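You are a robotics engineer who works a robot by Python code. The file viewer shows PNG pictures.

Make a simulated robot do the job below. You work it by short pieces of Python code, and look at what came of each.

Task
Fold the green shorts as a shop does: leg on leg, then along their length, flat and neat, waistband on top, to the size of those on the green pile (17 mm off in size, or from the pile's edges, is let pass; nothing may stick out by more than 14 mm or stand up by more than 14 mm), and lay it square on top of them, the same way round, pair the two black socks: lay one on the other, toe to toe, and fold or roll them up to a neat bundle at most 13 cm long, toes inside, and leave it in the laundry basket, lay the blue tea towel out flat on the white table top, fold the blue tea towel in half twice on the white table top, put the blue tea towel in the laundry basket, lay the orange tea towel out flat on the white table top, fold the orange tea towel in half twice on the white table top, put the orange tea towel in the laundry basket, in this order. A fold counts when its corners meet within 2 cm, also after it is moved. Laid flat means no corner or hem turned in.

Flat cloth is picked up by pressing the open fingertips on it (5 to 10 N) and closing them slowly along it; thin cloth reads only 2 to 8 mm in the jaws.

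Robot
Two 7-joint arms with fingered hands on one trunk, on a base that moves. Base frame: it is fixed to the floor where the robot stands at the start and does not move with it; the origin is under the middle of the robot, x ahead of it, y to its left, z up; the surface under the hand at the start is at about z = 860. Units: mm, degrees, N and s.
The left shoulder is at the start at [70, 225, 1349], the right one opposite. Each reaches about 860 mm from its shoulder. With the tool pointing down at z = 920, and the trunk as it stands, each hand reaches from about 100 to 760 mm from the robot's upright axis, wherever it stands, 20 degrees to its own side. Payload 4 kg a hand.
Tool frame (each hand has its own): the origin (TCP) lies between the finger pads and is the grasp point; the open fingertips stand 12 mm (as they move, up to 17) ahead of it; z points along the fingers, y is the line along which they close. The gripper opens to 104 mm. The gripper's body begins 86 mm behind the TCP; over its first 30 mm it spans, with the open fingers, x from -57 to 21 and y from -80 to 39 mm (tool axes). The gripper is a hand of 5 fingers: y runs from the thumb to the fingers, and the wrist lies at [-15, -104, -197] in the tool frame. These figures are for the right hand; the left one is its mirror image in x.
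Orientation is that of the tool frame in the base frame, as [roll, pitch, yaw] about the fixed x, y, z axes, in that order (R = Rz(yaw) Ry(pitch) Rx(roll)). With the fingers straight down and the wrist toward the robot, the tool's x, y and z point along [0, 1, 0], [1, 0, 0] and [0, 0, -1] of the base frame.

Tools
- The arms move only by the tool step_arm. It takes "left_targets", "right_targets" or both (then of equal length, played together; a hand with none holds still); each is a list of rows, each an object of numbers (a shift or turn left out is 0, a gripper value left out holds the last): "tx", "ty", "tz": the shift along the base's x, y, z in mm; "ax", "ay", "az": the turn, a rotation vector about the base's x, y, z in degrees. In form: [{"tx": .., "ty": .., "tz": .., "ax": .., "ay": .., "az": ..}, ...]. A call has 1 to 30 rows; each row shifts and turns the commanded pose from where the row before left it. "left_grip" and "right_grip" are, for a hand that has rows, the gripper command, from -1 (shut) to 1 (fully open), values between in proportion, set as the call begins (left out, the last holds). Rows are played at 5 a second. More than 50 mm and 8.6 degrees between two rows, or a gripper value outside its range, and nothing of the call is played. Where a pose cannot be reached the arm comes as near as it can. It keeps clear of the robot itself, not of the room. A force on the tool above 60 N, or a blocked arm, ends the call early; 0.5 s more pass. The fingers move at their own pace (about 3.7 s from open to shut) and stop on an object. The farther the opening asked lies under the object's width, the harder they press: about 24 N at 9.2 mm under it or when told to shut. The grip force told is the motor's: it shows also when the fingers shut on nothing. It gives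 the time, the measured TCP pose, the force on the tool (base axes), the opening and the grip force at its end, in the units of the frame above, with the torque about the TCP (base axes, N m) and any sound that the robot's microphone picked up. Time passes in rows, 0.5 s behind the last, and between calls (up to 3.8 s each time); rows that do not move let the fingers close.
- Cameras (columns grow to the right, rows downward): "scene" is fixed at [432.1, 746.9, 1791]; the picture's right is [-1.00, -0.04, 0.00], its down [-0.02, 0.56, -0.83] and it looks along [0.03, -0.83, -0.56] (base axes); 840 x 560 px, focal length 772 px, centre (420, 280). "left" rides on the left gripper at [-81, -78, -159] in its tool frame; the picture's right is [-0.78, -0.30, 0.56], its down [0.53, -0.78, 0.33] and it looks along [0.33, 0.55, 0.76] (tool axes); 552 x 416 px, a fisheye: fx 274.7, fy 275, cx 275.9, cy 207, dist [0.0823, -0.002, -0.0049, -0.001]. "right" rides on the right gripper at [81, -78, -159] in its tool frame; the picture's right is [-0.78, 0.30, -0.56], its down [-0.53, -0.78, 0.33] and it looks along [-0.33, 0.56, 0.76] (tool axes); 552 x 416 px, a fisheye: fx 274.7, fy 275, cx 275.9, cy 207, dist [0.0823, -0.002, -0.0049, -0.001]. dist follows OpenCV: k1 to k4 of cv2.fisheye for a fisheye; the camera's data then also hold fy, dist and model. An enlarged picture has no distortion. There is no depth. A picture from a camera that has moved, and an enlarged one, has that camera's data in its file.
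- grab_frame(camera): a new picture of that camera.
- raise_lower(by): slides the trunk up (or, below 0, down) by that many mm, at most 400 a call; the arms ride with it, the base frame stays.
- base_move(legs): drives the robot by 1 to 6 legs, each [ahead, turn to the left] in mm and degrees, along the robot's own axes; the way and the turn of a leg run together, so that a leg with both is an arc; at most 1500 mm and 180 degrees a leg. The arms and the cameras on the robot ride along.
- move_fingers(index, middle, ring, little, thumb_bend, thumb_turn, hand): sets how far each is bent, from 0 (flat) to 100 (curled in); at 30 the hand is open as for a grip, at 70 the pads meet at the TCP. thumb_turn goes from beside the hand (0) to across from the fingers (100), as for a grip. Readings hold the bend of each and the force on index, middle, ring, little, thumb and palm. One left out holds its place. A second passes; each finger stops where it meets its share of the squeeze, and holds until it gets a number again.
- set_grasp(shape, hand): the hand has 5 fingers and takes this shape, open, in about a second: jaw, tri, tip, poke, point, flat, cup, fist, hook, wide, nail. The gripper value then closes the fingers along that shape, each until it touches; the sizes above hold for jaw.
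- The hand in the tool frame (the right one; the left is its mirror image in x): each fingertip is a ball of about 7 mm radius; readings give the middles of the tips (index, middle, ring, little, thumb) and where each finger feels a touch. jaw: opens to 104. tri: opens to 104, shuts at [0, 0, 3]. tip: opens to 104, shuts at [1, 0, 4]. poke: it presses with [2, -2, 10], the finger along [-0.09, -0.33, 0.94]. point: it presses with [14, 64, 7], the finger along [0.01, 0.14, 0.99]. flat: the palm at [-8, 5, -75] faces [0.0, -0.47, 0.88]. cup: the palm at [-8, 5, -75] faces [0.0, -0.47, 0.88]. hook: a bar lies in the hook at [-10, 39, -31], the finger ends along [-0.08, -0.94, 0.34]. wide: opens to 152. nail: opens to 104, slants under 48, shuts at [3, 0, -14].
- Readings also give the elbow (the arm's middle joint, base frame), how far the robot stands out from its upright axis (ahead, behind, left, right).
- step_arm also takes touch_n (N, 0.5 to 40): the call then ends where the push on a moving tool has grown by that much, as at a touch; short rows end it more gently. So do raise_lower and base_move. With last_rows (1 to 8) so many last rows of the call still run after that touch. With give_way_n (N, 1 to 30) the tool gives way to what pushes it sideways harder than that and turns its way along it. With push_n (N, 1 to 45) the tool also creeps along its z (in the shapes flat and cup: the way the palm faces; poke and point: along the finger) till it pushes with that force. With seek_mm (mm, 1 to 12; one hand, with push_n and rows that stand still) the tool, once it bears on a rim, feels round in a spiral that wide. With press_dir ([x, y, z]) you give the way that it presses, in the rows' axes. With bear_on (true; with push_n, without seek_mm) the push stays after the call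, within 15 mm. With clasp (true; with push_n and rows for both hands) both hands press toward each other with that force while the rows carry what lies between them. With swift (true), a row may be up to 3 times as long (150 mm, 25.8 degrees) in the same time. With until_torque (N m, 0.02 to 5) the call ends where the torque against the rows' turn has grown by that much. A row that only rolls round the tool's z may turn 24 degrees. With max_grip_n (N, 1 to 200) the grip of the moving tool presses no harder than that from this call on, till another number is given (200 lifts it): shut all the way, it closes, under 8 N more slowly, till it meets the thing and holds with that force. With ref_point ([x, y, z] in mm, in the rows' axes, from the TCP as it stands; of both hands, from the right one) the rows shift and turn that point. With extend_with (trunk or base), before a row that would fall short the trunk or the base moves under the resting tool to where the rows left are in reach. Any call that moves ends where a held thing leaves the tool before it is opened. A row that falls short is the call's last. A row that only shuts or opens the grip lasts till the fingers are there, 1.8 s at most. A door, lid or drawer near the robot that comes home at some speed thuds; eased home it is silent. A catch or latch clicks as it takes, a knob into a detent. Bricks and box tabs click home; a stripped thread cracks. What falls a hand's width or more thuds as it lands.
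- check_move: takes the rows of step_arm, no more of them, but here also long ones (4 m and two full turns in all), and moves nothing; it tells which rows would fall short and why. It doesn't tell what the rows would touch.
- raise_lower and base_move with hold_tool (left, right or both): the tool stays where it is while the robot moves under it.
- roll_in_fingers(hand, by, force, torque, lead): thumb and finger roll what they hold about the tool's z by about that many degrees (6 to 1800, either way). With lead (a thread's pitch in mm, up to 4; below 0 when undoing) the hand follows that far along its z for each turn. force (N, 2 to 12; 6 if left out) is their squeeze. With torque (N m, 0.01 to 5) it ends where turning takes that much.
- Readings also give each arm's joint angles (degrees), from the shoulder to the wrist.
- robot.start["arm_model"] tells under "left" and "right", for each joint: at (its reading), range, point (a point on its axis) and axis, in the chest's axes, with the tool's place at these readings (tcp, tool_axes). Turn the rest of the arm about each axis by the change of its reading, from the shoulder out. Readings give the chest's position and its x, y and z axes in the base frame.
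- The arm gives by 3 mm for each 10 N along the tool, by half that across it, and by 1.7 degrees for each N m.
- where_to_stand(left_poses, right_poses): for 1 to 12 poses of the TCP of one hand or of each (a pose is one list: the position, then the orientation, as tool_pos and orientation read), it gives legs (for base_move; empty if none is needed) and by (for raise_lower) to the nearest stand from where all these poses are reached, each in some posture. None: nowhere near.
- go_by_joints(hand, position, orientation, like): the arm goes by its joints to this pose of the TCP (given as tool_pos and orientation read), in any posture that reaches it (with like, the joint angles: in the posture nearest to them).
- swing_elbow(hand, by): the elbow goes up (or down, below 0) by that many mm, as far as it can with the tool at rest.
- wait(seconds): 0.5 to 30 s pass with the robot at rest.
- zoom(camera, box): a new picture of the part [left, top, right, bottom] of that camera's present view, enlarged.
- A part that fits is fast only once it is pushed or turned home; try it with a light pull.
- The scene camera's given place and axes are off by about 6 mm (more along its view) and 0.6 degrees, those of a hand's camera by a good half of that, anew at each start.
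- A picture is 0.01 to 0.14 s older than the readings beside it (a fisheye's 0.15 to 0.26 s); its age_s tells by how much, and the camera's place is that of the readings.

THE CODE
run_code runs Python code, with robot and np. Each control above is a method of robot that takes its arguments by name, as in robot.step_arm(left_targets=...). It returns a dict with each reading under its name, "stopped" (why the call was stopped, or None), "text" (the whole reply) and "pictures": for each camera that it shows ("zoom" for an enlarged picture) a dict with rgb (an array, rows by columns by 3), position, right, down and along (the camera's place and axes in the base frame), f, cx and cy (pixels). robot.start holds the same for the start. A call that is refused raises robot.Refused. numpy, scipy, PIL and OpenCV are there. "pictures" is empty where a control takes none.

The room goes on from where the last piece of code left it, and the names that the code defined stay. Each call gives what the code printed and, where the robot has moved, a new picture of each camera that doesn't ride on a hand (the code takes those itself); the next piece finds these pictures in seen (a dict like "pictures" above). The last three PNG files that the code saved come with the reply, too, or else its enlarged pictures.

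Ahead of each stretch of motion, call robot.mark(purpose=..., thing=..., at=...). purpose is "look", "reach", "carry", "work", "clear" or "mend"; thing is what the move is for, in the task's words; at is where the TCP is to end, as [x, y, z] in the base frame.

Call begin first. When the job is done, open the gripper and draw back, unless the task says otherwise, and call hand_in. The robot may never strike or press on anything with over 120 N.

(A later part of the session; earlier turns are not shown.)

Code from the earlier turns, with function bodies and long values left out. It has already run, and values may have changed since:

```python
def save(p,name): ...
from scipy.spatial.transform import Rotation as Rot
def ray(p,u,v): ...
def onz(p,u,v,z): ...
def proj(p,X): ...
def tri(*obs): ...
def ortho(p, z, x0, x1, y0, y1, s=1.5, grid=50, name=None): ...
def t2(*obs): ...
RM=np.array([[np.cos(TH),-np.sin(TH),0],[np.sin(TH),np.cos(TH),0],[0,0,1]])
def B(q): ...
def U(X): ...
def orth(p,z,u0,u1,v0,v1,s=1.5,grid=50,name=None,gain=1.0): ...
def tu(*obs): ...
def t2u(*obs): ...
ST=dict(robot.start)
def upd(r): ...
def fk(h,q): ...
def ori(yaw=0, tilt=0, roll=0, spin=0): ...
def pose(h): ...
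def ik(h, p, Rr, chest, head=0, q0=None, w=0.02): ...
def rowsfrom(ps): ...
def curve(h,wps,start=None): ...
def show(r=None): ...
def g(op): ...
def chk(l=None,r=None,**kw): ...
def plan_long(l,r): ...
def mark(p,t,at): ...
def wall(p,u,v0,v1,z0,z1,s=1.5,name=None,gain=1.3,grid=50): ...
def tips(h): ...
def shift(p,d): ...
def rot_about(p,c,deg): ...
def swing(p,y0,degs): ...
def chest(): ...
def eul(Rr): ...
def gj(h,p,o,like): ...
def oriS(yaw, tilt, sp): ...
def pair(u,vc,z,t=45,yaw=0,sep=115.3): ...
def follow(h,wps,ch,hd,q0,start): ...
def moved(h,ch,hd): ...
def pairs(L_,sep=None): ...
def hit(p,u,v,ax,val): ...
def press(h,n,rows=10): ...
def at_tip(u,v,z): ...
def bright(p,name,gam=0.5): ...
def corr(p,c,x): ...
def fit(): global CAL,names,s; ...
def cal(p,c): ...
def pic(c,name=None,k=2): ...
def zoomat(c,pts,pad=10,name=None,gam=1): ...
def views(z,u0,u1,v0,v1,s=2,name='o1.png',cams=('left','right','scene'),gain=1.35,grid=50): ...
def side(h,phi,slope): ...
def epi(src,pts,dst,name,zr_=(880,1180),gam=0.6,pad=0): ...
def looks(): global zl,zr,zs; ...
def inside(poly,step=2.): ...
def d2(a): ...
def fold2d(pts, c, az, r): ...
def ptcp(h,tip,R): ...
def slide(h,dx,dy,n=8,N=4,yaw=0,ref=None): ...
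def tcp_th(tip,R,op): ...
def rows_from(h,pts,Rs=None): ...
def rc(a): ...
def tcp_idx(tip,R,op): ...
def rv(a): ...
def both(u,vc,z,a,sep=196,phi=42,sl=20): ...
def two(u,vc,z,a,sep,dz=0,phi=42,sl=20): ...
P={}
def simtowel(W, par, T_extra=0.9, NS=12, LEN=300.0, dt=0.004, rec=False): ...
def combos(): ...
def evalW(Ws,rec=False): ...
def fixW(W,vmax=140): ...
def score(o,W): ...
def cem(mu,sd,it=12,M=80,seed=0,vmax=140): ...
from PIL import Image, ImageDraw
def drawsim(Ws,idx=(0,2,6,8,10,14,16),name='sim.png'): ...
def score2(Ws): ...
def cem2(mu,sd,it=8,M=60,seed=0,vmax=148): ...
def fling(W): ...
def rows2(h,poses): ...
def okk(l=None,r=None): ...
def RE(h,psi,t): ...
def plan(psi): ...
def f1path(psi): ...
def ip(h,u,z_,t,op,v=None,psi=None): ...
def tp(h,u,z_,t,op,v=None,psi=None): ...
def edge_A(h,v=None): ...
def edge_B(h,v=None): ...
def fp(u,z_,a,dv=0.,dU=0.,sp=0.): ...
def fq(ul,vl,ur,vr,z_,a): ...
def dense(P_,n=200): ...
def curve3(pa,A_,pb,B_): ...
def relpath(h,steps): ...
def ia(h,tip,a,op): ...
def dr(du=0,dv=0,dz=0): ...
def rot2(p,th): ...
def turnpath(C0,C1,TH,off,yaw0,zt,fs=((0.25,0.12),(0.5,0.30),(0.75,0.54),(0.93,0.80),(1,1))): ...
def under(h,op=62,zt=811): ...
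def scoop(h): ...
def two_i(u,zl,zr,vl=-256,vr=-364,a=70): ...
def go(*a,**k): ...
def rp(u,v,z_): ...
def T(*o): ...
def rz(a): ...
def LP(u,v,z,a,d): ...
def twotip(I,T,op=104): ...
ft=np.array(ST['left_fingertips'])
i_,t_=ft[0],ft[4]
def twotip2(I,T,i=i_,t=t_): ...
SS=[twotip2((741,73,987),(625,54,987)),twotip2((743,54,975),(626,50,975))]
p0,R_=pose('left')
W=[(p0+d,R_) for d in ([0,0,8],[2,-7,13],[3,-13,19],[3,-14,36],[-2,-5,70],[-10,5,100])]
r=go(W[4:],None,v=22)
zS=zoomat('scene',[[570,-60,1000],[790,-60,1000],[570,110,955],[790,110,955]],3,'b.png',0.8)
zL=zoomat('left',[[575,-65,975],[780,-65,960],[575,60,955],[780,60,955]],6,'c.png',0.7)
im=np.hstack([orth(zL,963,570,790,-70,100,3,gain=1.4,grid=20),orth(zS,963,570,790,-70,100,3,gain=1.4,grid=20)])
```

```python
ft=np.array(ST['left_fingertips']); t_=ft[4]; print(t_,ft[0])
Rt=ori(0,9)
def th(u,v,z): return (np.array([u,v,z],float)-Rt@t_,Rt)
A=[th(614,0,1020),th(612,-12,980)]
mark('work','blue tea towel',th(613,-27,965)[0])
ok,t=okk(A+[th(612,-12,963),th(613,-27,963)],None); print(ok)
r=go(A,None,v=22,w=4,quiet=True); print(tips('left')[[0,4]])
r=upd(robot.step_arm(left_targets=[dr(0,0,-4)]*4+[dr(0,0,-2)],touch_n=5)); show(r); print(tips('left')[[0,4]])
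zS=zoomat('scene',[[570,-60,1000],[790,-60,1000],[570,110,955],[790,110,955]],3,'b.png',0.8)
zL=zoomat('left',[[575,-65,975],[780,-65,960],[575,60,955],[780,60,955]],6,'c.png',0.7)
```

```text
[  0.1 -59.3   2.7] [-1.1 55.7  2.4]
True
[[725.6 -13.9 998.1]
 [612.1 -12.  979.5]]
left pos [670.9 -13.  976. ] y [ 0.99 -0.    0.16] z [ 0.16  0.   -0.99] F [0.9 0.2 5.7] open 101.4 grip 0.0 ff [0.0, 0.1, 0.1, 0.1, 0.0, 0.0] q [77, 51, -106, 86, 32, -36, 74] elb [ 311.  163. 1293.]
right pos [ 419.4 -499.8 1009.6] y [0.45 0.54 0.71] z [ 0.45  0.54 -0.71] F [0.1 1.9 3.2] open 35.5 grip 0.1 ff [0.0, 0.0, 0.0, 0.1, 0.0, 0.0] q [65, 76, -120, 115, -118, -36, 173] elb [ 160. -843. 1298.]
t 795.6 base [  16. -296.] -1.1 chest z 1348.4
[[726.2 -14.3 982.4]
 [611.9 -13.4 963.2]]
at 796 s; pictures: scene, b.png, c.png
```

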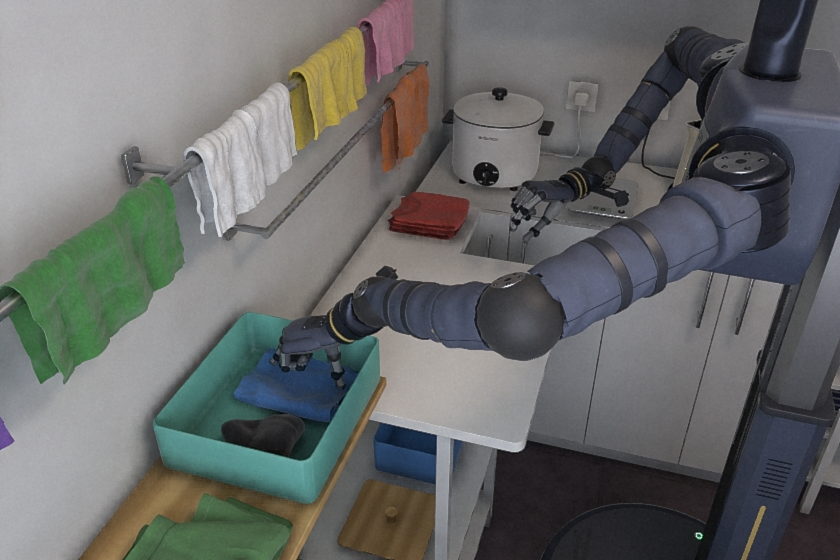

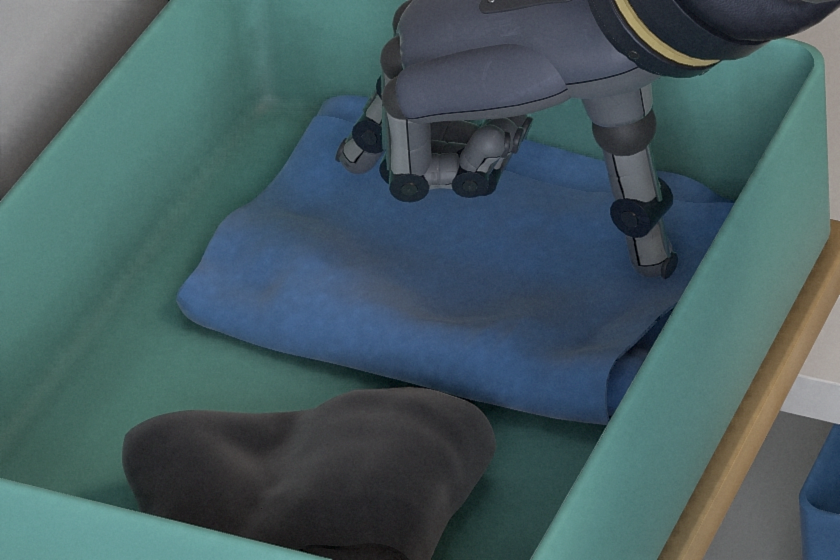

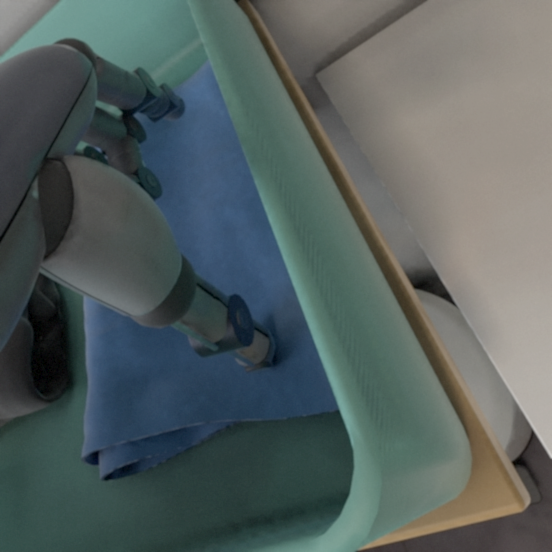

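```python
r=upd(robot.step_arm(left_targets=[dr(0.3,-3.5,0)]*4)); show(r); print(tips('left')[[0,4]])
zL0=zoomat('left',[[575,-65,975],[780,-65,960],[575,60,955],[780,60,955]],6,None,0.7)
zS0=zoomat('scene',[[570,-60,1000],[790,-60,1000],[570,110,955],[790,110,955]],3,'b.png',0.8)
im=np.hstack([orth(zL,960,570,790,-70,100,3,gain=1.6,grid=20),orth(zL0,960,570,790,-70,100,3,gain=1.6,grid=20)]); Image.fromarray(im).save('o1.png')
```

```text
left pos [671.6 -25.9 975.5] y [ 0.99 -0.01  0.16] z [ 0.16  0.   -0.99] F [0.5 1.8 6. ] open 96.6 grip 0.1 ff [0.1, 0.0, 0.1, 0.1, 0.0, 0.0] q [77, 49, -105, 86, 32, -38, 75] elb [ 316.  157. 1291.]
right pos [ 419.4 -499.7 1009.8] y [0.45 0.54 0.71] z [ 0.45  0.54 -0.71] F [0.  1.9 3.3] open 35.5 grip 0.1 ff [0.0, 0.1, 0.0, 0.0, 0.0, 0.1] q [65, 76, -120, 115, -118, -36, 173] elb [ 160. -843. 1298.]
t 796.8 base [  16. -296.] -1.1 chest z 1348.4
[[727.  -27.3 981.8]
 [612.7 -25.1 965.5]]
at 797 s; pictures: scene, b.png, o1.png
```

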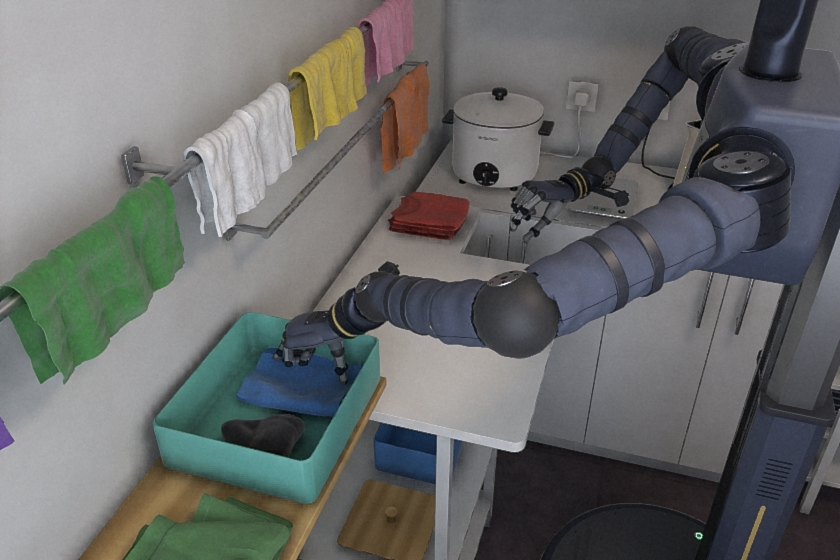

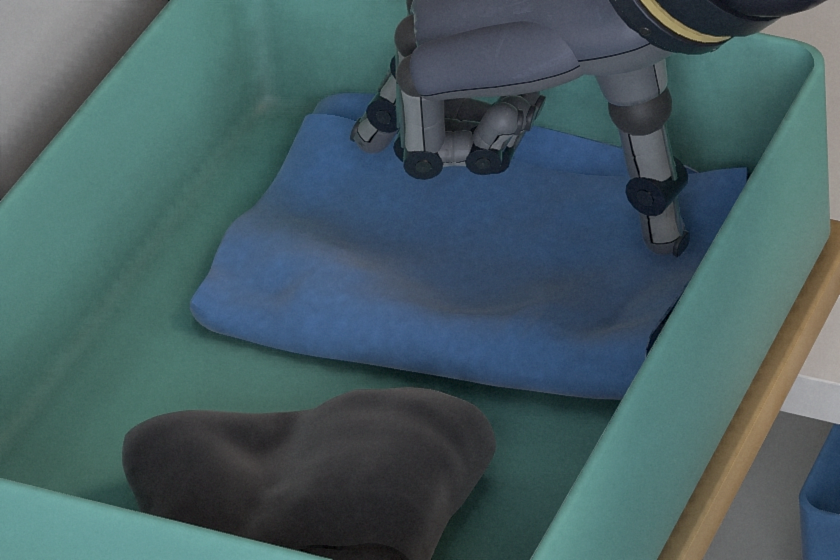

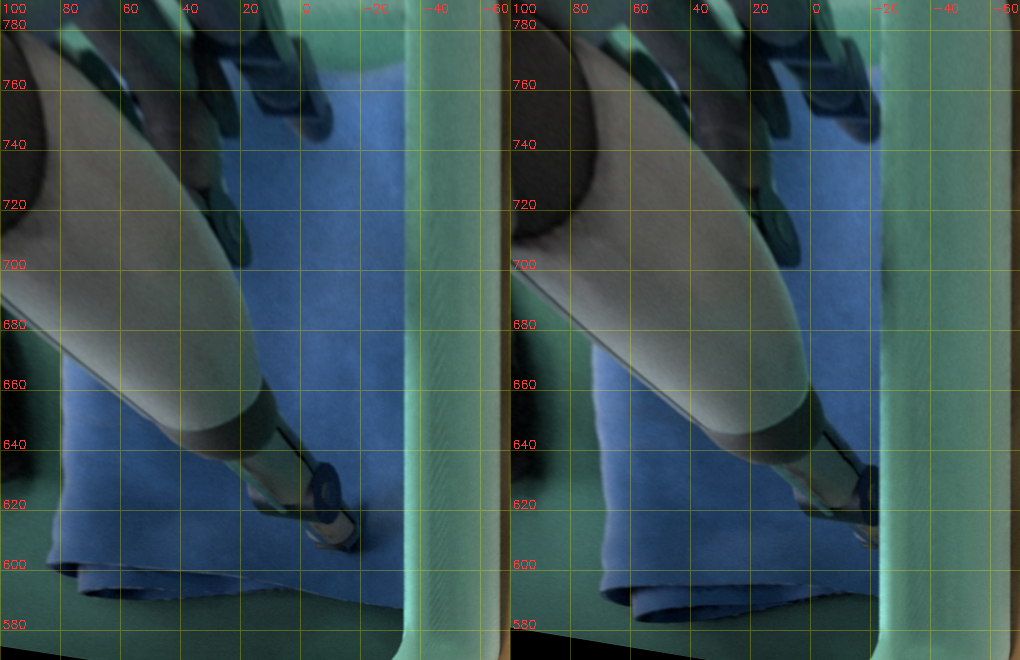

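```python
p0,R_=pose('left')
W=[(p0+[0,0,25],R_),(np.array([660,25,1070.]),ori(-5,14)),(np.array([650,45,1110.]),ori(-10,20))]
mark('clear','blue tea towel',W[-1][0])
r=go(W,None,lg=g(36),v=25,w=4)
zS=zoomat('scene',[[570,-60,1000],[790,-60,1000],[570,110,955],[790,110,955]],3,'b.png',0.8)
zL=zoomat('left',[[575,-65,975],[780,-65,960],[575,60,955],[780,60,955]],6,None,0.7)
zL2=zoomat('left',[[575,-65,985],[640,-65,960],[575,0,985],[640,0,955]],6,'d.png',0.6)
im=np.hstack([orth(zL,963,570,790,-70,100,3,gain=1.4,grid=20),orth(zS,963,570,790,-70,100,3,gain=1.4,grid=20)]); Image.fromarray(im).save('o1.png')
```

```text
left pos [ 650.1   44.7 1108.9] y [ 0.93 -0.16  0.34] z [ 0.34 -0.06 -0.94] F [1.6 0.  1.3] open 33.3 grip 0.0 ff [0.0, 0.1, 0.0, 0.0, 0.1, 0.1] q [90, 70, -106, 100, 43, -26, 53] elb [ 224.  226. 1343.]
right pos [ 419.5 -499.5 1009.8] y [0.45 0.54 0.71] z [ 0.45  0.54 -0.71] F [0.2 2.4 3.5] open 35.5 grip 0.1 ff [0.0, 0.0, 0.0, 0.0, 0.1, 0.0] q [65, 76, -120, 115, -118, -36, 173] elb [ 160. -843. 1298.]
t 799.6 base [  16. -296.] -1.1 chest z 1348.2
at 800 s; pictures: scene, b.png, d.png, o1.png
```

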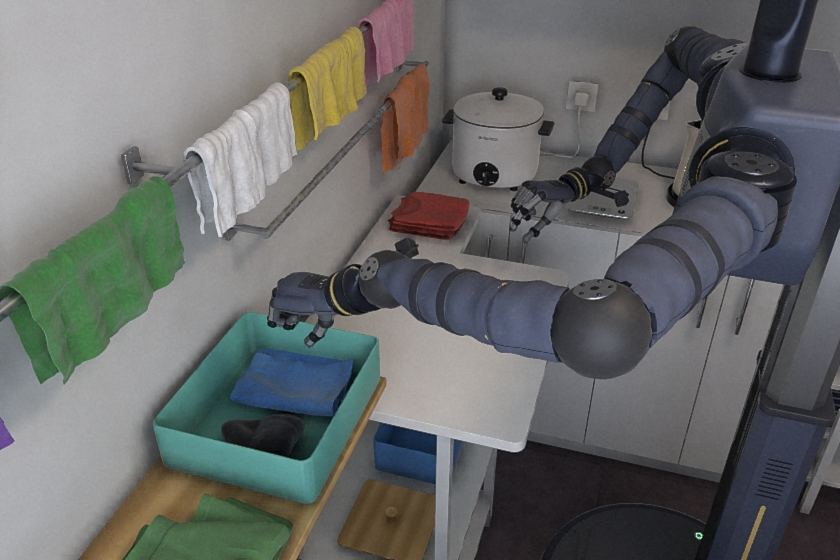

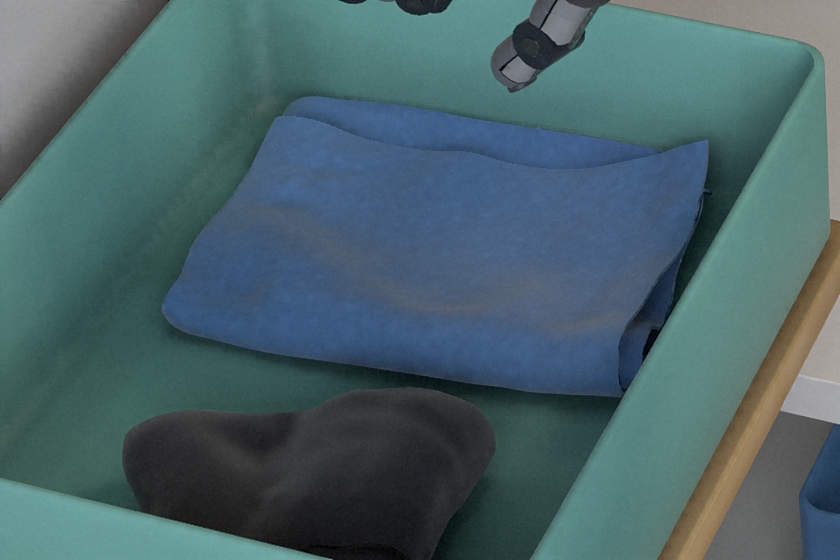

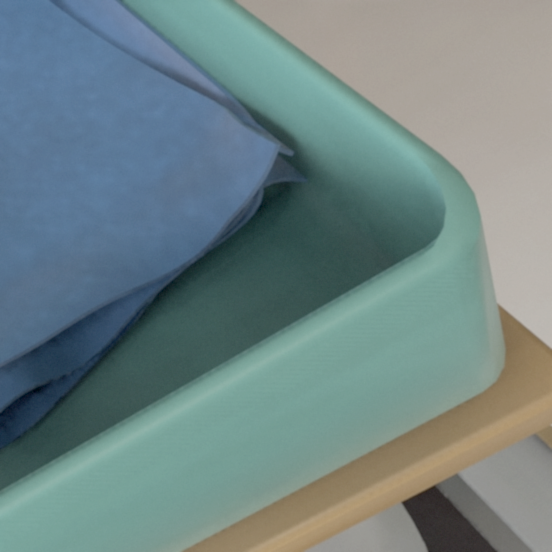

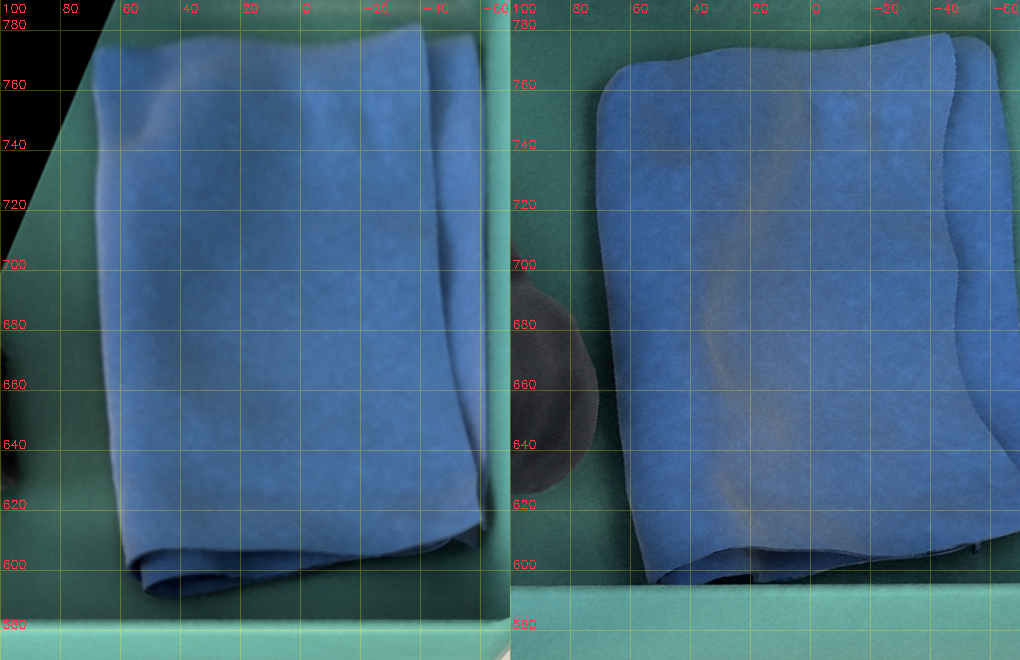

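```python
zS2=zoomat('scene',[[590,-62,995],[640,-62,995],[590,-25,955],[640,-25,955]],2,'b.png',0.6)
zL3=zoomat('left',[[595,-65,990],[630,-65,955],[595,-35,990],[630,-35,955]],4,'c.png',0.5)
print('top',tu((zS,708,141),(zL2,280,148)))
print('?',tu((zS,712,192),(zL2,307,181)),tu((zS,712,192),(zL2,294,153)),tu((zS,706,190),(zL2,264,190)))
print('far',tu((zS,280,117),(zL,0,0)) if False else '')
```

```text
top (array([606.5, -56.6, 986.5]), [0.1, 0.1])
? (array([607.4, -59.5, 959.4]), [0.2, 0.2]) (array([612.1, -63.3, 956.7]), [3.2, 3.2]) (array([606. , -49.1, 969.7]), [1.0, 1.0])
far
at 800 s; pictures: b.png, c.png
```

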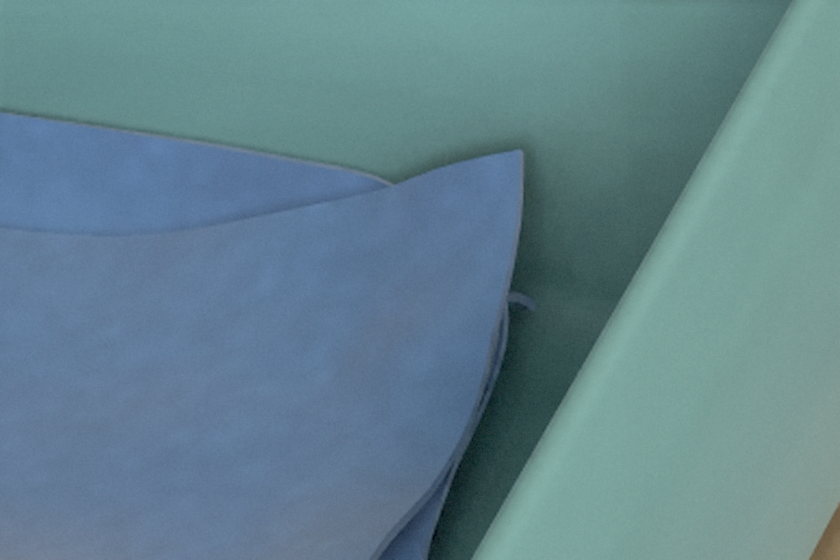

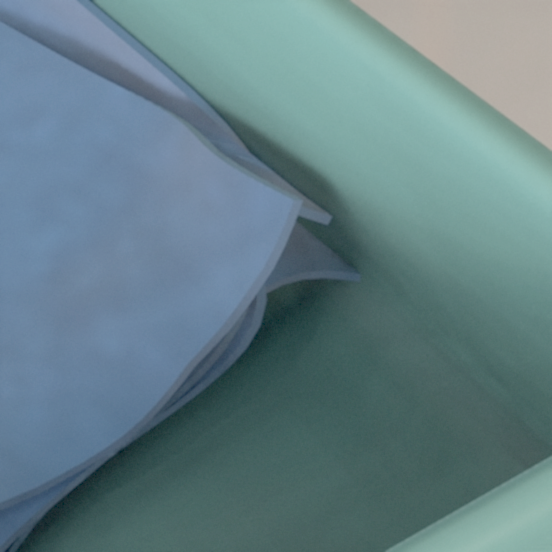

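```python
ft=np.array(ST['left_fingertips']); t_=ft[4]; print(t_,ft[0],ST['left_opening'])
Rt=Rot.from_euler('x',-15,degrees=True).as_matrix()@ori(0,18); print(Rt.round(2))
A=[th(619,-25,1035),th(618,-40,995),th(618,-41,978)]
mark('mend','blue tea towel',th(618,-30,965)[0])
ok,t=okk(A+[th(618,-41,963),th(618,-30,963)],None); print(ok, A[-1][0]+Rt@ft[0])
r=go(A,None,v=24,w=4,quiet=True); print(tips('left')[[0,4]],ST['left_opening'])
r=upd(robot.step_arm(left_targets=[dr(0,0,-4)]*4,touch_n=5)); show(r); print(tips('left')[[0,4]])
zS2=zoomat('scene',[[580,-62,995],[680,-62,995],[580,0,955],[680,0,955]],2,'b.png',0.6)
```

```text
[  0.1 -25.5   3. ] [ 0.7 25.2  4. ] 33.3
[[ 0.    0.95  0.31]
 [ 0.97  0.08 -0.25]
 [-0.26  0.3  -0.92]]
True [666.52758237 -36.61163624 992.05937455]
[[666.6 -37.1 991.7]
 [618.1 -41.4 977.4]] 33.3
STOPPED: stopped in row 4 (left hand): the force on the tool changed by as much as was asked; the commanded pose now lies on the row's line, as far along as the tool got
left pos [641.7 -38.8 978.2] y [0.95 0.08 0.3 ] z [ 0.31 -0.25 -0.92] F [ 0.9 -0.   2.9] open 35.0 grip 0.1 ff [0.1, 0.1, 0.0, 0.0, 0.1, 0.0] q [61, 58, -91, 95, 8, -30, 98] elb [ 261.  191. 1256.]
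right pos [ 419.6 -499.5 1009.5] y [0.45 0.54 0.71] z [ 0.45  0.54 -0.71] F [0.8 2.7 4.3] open 35.5 grip 0.1 ff [0.0, 0.0, 0.1, 0.0, 0.0, 0.1] q [65, 76, -120, 115, -118, -36, 173] elb [ 160. -843. 1298.]
t 803.4 base [  16. -296.] -1.1 chest z 1348.0
[[666.9 -37.1 981.9]
 [619.  -41.2 967.9]]
at 803 s; pictures: scene, b.png
```

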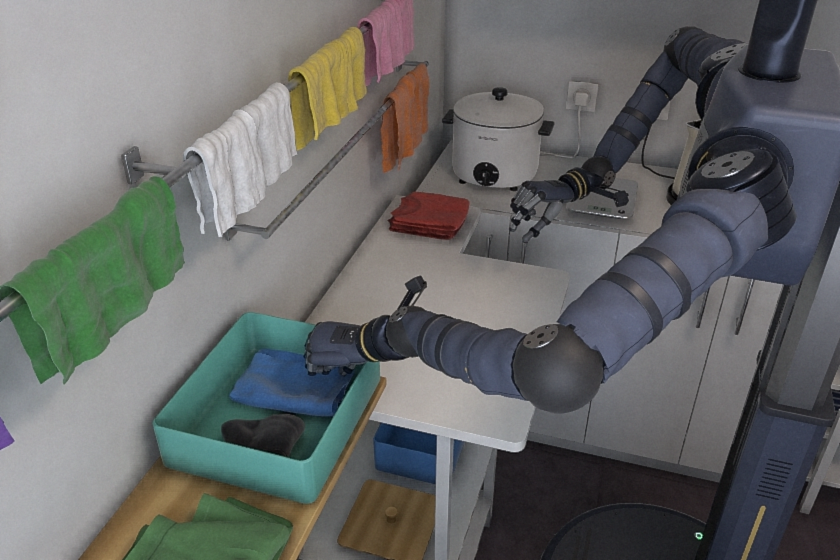

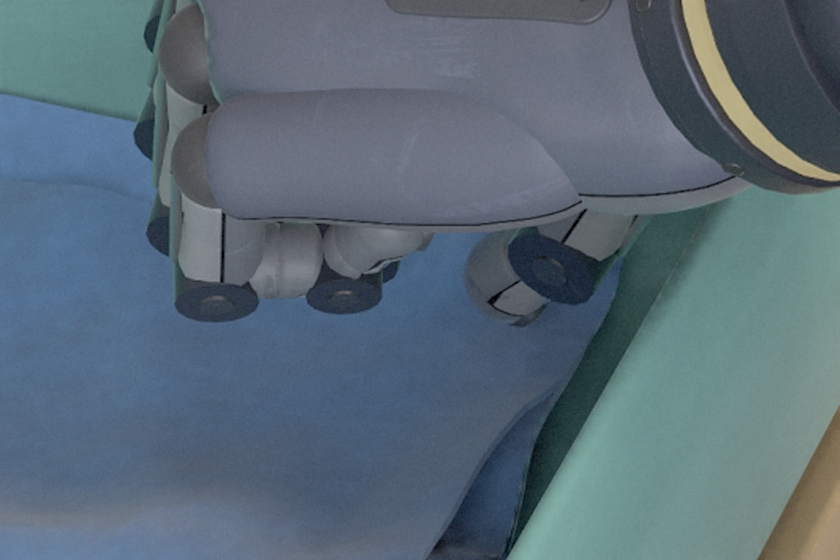

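```python
pL=pic('left','l.png'); print({k:v for k,v in ST.items() if 'touch' in k or 'felt' in k}); print(r['text'][:1500])
zR=zoomat('right',[[540,-60,1100],[680,-60,1100],[540,-60,990],[680,-60,990]],6,'c.png',0.7)
```

```text
{'left_touch': [[6.0, 24.9, 11.0], None, None, None, None], 'right_touch': [[-5.9, 27.6, 9.8], None, None, None, None]}
time: 803.4
left_tool_pos: [608.0, -208.9, 978.2]
left_orientation: [161.9, 15.0, 74.5]
left_ft_force: [0.9, -0.3, 2.9]
left_wrist_torque: [0.13, 0.26, 0.03]
left_opening: 35.0
left_grasp_force: 0.1
left_shape: tip
left_bend: [55.0, 93.0, 95.0, 96.0, 56.0, 100.0]
left_finger forces: [0.1, 0.1, 0.0, 0.0, 0.1, 0.0]
left_fingertips: [[0.7, 25.2, 4.0], [9.6, -3.9, -46.8], [25.5, -7.6, -56.6], [36.6, -8.2, -62.2], [0.4, -24.9, 3.0]]
left_joint angles: [61.2, 58.2, -91.4, 95.3, 7.7, -29.5, 97.5]
left_elbow: [302.0, 114.0, 1256.0]
right_tool_pos: [270.8, -593.5, 1009.5]
right_orientation: [135.1, 0.0, 124.7]
right_ft_force: [1.5, 2.4, 4.3]
right_wrist_torque: [-0.73, 0.36, 0.0]
right_opening: 35.5
right_grasp_force: 0.1
right_shape: tip
right_bend: [56.0, 93.0, 95.0, 96.0, 56.0, 100.0]
right_finger forces: [0.0, 0.0, 0.1, 0.0, 0.0, 0.1]
right_fingertips: [[-0.1, 24.8, 3.7], [-8.8, -4.4, -46.4], [-24.9, -7.6, -54.6], [-35.5, -7.8, -62.5], [-0.4, -26.3, 3.4]]
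right_joint angles: [64.9, 75.9, -120.2, 115.4, -118.0, -35.7, 173.0]
right_elbow: [-71.0, -855.0, 1298.0]
left joints allow a turn about the tool's z of: [330.0, -170.0]
trunk travel left (down, up): [-843.0, 97.0]
robot x, y, heading: [-63.7, -289.5, -16.6]
stands out: [660.0, 270.0, 560.0, 610.0]
chest position: [-65.7, -293.2, 1348.0]
chest axes: [[0.9589, -0.2836, 0.0001], [0.2836, 0.9589, 0.0001], [-0.0001, -0.0001, 1.0]]
stopped in row 4 (left hand): the force on the tool changed by as much as was asked; the commanded pose
at 803 s; pictures: l.png, c.png
```

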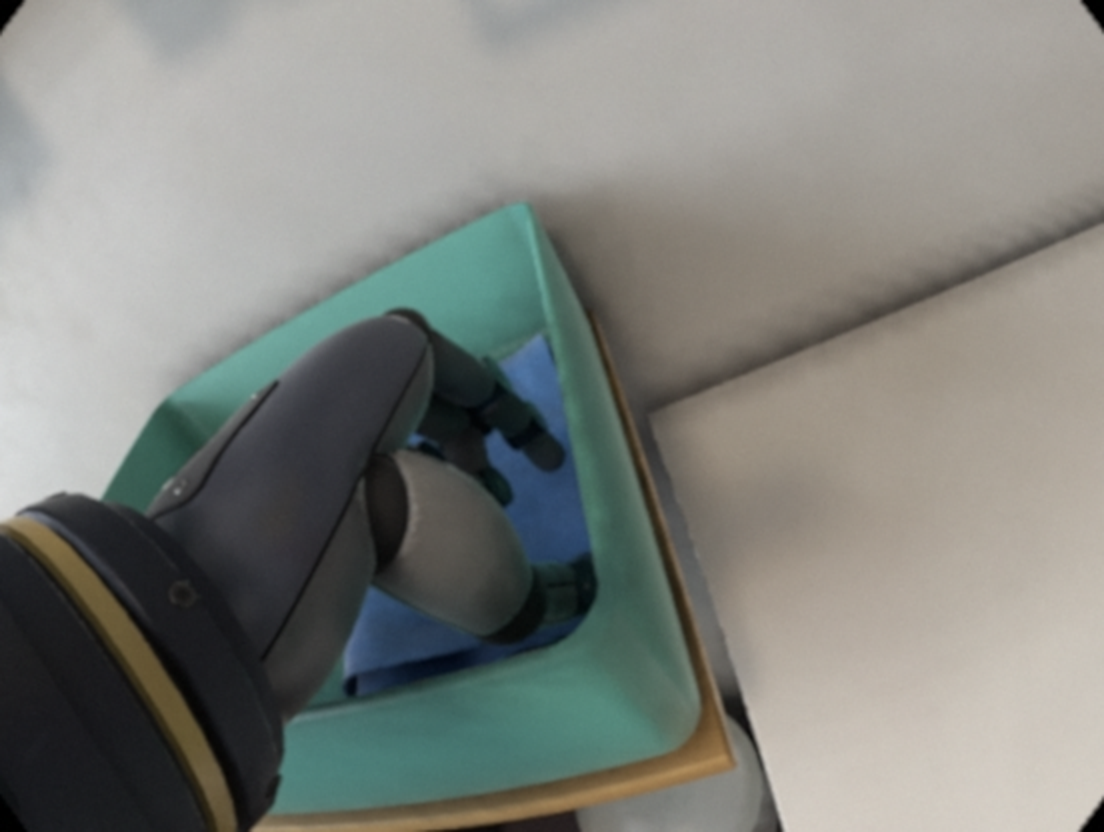

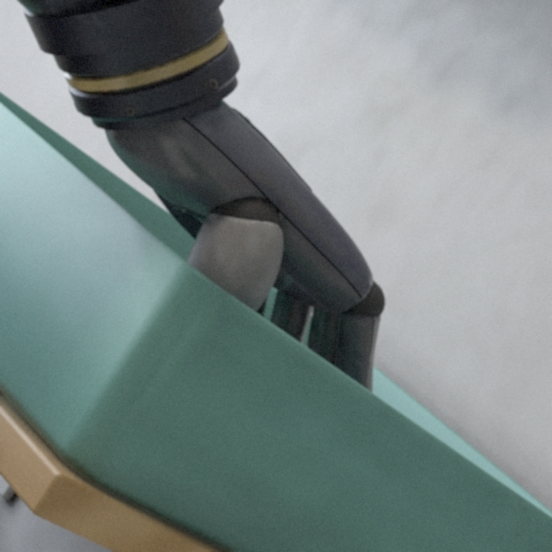

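```python
r=upd(robot.step_arm(left_targets=[dr(0,0,-1.5)]+[dr(-0.3,3.7,0)]*3+[dr()])); show(r); print(tips('left')[[0,4]])
p0,R_=pose('left')
W=[(p0+[0,1,30],R_),(np.array([648,10,1070.]),ori(-8,19)),(np.array([640,40,1110.]),ori(-14,22))]
mark('clear','blue tea towel',W[-1][0])
r=go(W,None,v=25,w=4,quiet=True)
zS=zoomat('scene',[[570,-60,1000],[790,-60,1000],[570,110,955],[790,110,955]],3,None,0.8)
zL=zoomat('left',[[575,-65,975],[780,-65,960],[575,60,955],[780,60,955]],6,None,0.7)
zS2=zoomat('scene',[[585,-62,995],[640,-62,995],[585,-20,955],[640,-20,955]],2,'b.png',0.6)
zL3=zoomat('left',[[585,-65,990],[630,-65,955],[585,-25,990],[630,-25,955]],4,'c.png',0.5)
im=np.hstack([orth(zL,963,570,790,-70,100,3,gain=1.4,grid=20),orth(zS,963,570,790,-70,100,3,gain=1.4,grid=20)]); Image.fromarray(im).save('o1.png')
```

```text
left pos [640.7 -29.  978. ] y [0.95 0.08 0.3 ] z [ 0.31 -0.25 -0.92] F [ 1.8 -1.5  5.6] open 34.6 grip 0.1 ff [0.0, 0.0, 0.0, 0.0, 0.0, 0.0] q [61, 59, -91, 95, 8, -28, 97] elb [ 256.  195. 1257.]
right pos [ 419.3 -500.  1009.7] y [0.45 0.54 0.71] z [ 0.45  0.54 -0.71] F [0.7 2.6 4.4] open 35.5 grip 0.0 ff [0.0, 0.1, 0.0, 0.1, 0.0, 0.0] q [65, 76, -120, 115, -118, -36, 173] elb [ 160. -843. 1298.]
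t 804.9 base [  16. -296.] -1.1 chest z 1348.1
[[665.9 -27.4 981.7]
 [617.9 -33.2 967.4]]
at 807 s; pictures: scene, b.png, c.png, o1.png
```

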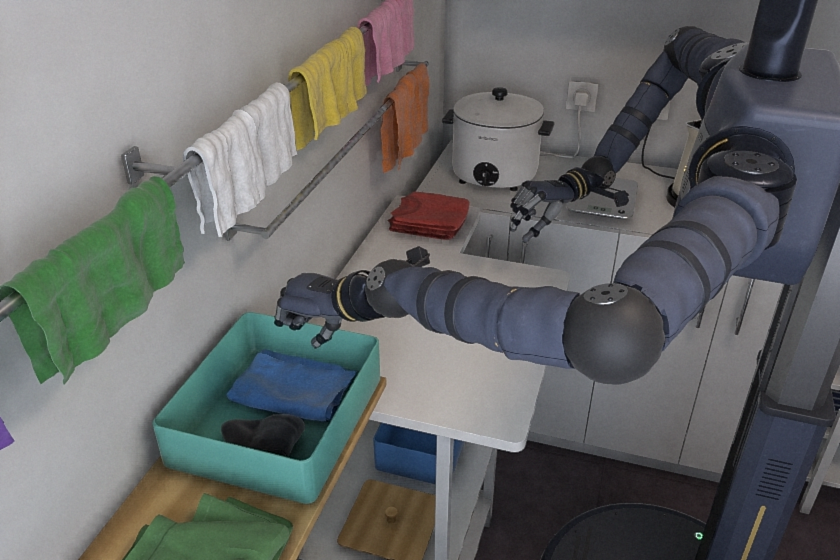

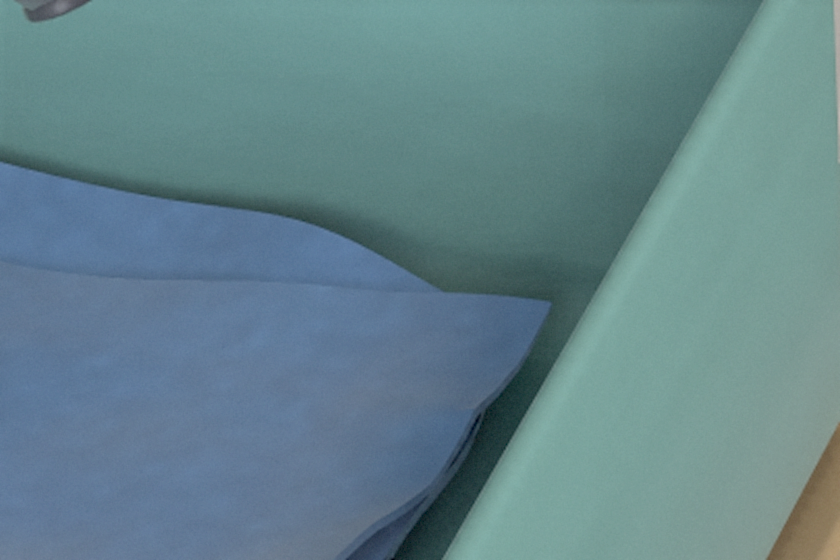

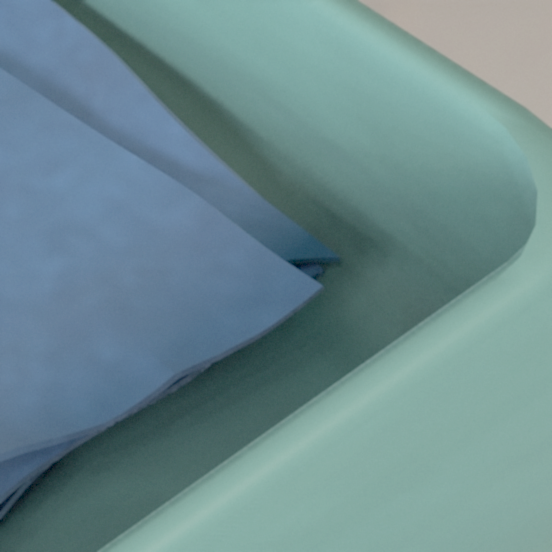

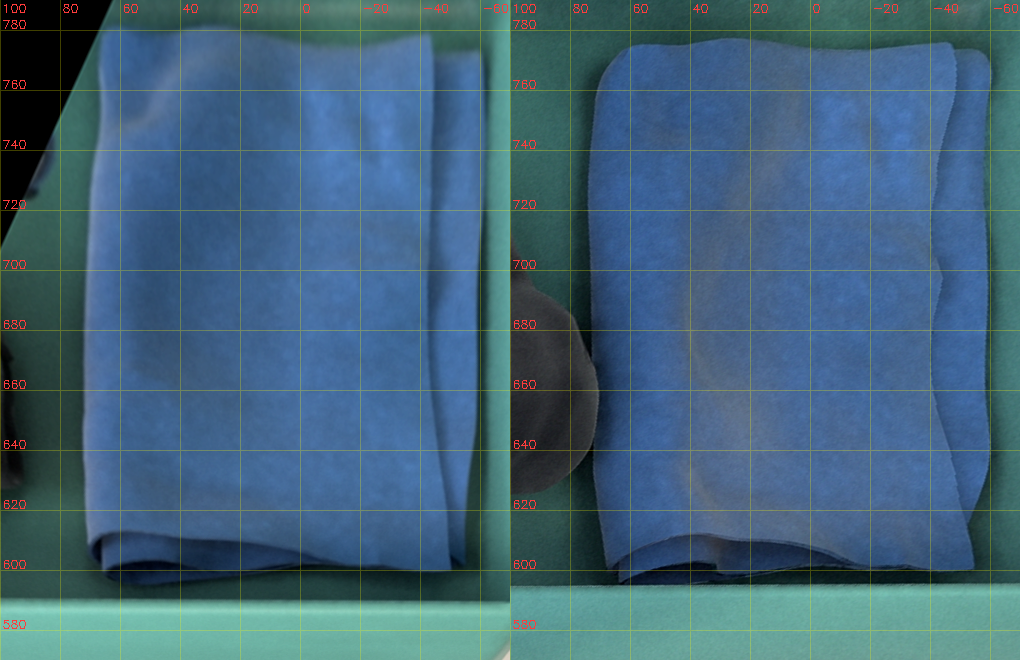

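```python
top,e=tu((zS2,550,302),(zL3,323,287)); print('top',top,e)
print('third',[hit(zL3,341,261,2,z) for z in (957,960,964)],'bottom',[hit(zL3,326,271,2,z) for z in (955,958)])
zS=zoomat('scene',[[730,-620,1210],[760,-900,1210],[720,-620,1020],[760,-900,1020]],6,'b.png',0.8)
zR=zoomat('right',[[730,-620,1210],[760,-900,1210],[720,-620,1020],[760,-900,1020]],6,'c.png',0.8)
pL=pic('left','l.png')
```

```text
top [597.9 -49.4 967.7] [0.2, 0.2]
third [array([603., -56., 957.]), array([602., -55., 960.]), array([601., -55., 964.])] bottom [array([604., -54., 955.]), array([603., -53., 958.])]
at 807 s; pictures: b.png, c.png, l.png
```

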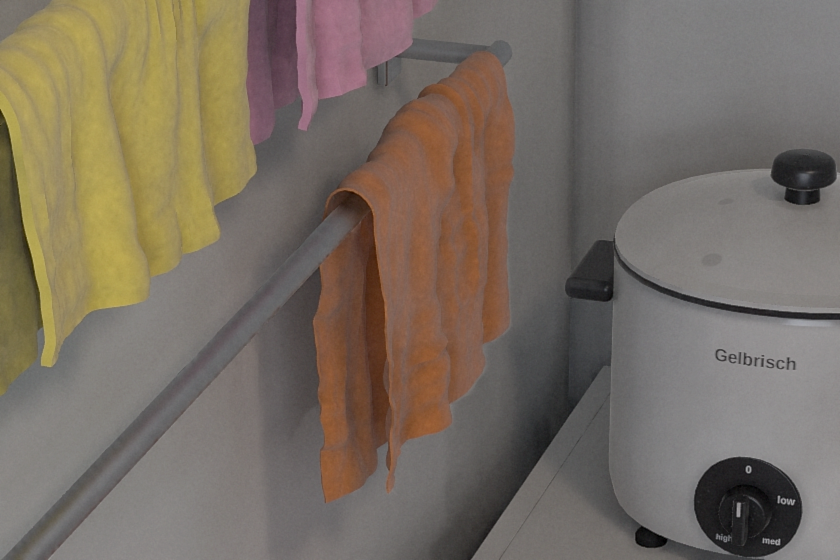

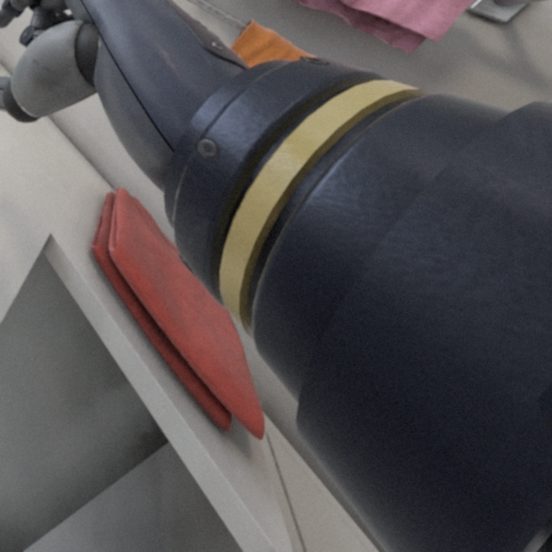

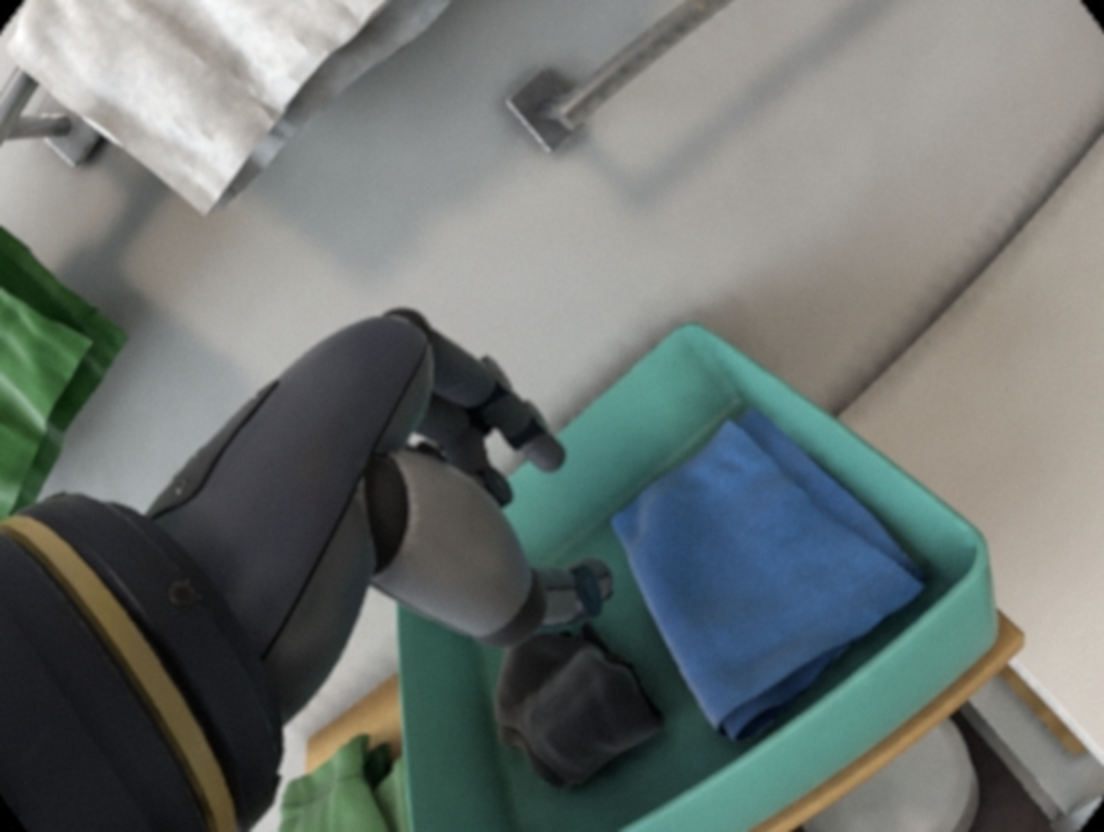

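```python
pS=pic('scene')
zK=zoomat('scene',[[800,-900,1150],[-100,-900,1150],[800,-900,860],[-100,-1400,860]],2,'b.png',0.8)
print('foot',hit(zS,650,545,2,860), 'feet',hit(pS,462,184,2,860),hit(pS,527,190,2,860),'front base',hit(pS,495,186,2,872))
print('counter edge',hit(pS,560,225,2,860),hit(pS,650,234,2,860),hit(pS,440,200,2,860))
for z in (1020,1040,1060,1080): print(z,'rim L',hit(pS,454,109,2,z),'rim R',hit(pS,542,112,2,z),'rim front',hit(pS,497,127,2,z),'rim back',hit(pS,499,94,2,z))
print([k for k in P.keys()])
```

```text
foot [ 660. -964.  860.] feet [ 660. -960.  860.] [ 489. -979.  860.] front base [ 569. -952.  872.]
counter edge [ 377. -822.  860.] [ 166. -845.  860.] [ 690. -855.  860.]
1020 rim L [  718. -1073.  1020.] rim R [  490. -1125.  1020.] rim front [ 581. -989. 1020.] rim back [  629. -1221.  1020.]
1040 rim L [  705. -1023.  1040.] rim R [  483. -1075.  1040.] rim front [ 572. -941. 1040.] rim back [  618. -1167.  1040.]
1060 rim L [ 692. -974. 1060.] rim R [  476. -1024.  1060.] rim front [ 562. -894. 1060.] rim back [  607. -1114.  1060.]
1080 rim L [ 679. -924. 1080.] rim R [ 469. -973. 1080.] rim front [ 553. -847. 1080.] rim back [  596. -1061.  1080.]
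['left', 'right', 'scene']
at 807 s; pictures: b.png
```

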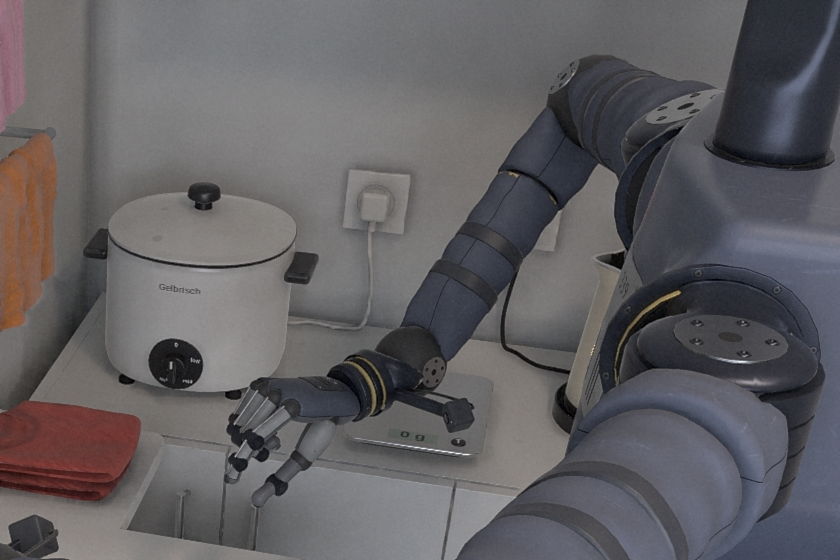

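```python
import copy
def camat(p,h,pos,R_):
    p0,R0_=pose(h); q=dict(p); D=R_@R0_.T
    q['position']=B(pos+D@(U(np.array(p['position']))-p0))
    for k in('right','down','along'): q[k]=B(D@U(np.array(p[k])))
    return q
pos,R_=LP(714.9,31.4,1148.6,26,24); qL=camat(pL,'left',pos,R_)
print('knob',tu((qL,1060/2,107/2),(zK,204,192)),'dial',tu((qL,1083/2,225/2),(zK,175,365)),'handle',tu((qL,1000/2,168/2),(zK,92,246)))
print('orange FL',tu((qL,950/2,222/2),(zS,325,502)),tu((qL,968/2,200/2),(zS,390,492)))
pos,R_=LP(545.7,-234.7,1137.8,26,0); qL2=camat(pL,'left',pos,R_)
print('orange FL',tu((qL2,923/2,278/2),(zS,325,502)),tu((qL2,935/2,272/2),(zS,390,492)),'FR',tu((qL2,1047/2,187/2),(zS,509,328)))
print(robot.where_to_stand.__doc__)
```

```text
knob (array([  606. , -1130.8,  1057.5]), [3.9, 3.9]) dial (array([  607. , -1011.6,   869.4]), [2.2, 2.2]) handle (array([  747.3, -1111.1,   974.7]), [3.7, 3.7])
orange FL (array([ 753. , -627.7, 1029.2]), [5.8, 5.8]) (array([ 712.3, -601.9, 1056.1]), [0.1, 0.1])
orange FL (array([ 773.4, -668.6, 1011.7]), [1.4, 1.4]) (array([ 723.5, -633.7, 1038.5]), [1.2, 1.2]) FR (array([ 732.1, -881.1, 1033.5]), [0.2, 0.2])
None
at 807 s; pictures: none, as the robot has not moved
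```

```python
def b6(pr):
    p,R_=pr; return [float(x) for x in B(p)]+[float(x) for x in Rot.from_matrix(RM@R_).as_euler('xyz',degrees=True)]
for phi in (42,35,28):
    Lp=[([672,-603,1052],side('left',42,20)),([727,-630,1052],side('left',42,20)),([727,-658,1052],side('left',42,20))]
    Rp=[([680,-915,1050],side('right',phi,20)),([731,-886,1050],side('right',phi,20)),([731,-860,1050],side('right',phi,20))]
    w=robot.where_to_stand(left_poses=[b6(x) for x in Lp],right_poses=[b6(x) for x in Rp]); print(phi,w['text'])
am=robot.start['arm_model']; print(am['right'])
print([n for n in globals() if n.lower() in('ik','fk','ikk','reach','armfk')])
```

```text
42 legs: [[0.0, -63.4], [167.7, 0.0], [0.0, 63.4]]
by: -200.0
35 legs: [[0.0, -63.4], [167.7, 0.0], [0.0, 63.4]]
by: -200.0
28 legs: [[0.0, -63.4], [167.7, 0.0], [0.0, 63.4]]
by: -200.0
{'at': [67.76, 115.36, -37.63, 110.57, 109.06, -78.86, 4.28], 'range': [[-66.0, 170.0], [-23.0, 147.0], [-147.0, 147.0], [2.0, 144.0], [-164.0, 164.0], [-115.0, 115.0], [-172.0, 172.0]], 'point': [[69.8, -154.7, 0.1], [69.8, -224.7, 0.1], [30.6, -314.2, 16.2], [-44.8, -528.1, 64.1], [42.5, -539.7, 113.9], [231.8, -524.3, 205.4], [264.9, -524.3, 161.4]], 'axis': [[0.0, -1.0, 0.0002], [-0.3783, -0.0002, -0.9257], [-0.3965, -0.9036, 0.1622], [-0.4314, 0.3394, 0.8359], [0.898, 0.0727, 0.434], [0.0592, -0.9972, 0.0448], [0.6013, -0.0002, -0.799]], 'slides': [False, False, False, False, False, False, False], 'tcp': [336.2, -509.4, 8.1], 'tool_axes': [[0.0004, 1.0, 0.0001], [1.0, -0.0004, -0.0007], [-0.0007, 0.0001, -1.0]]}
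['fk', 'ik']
at 807 s; pictures: scene
```

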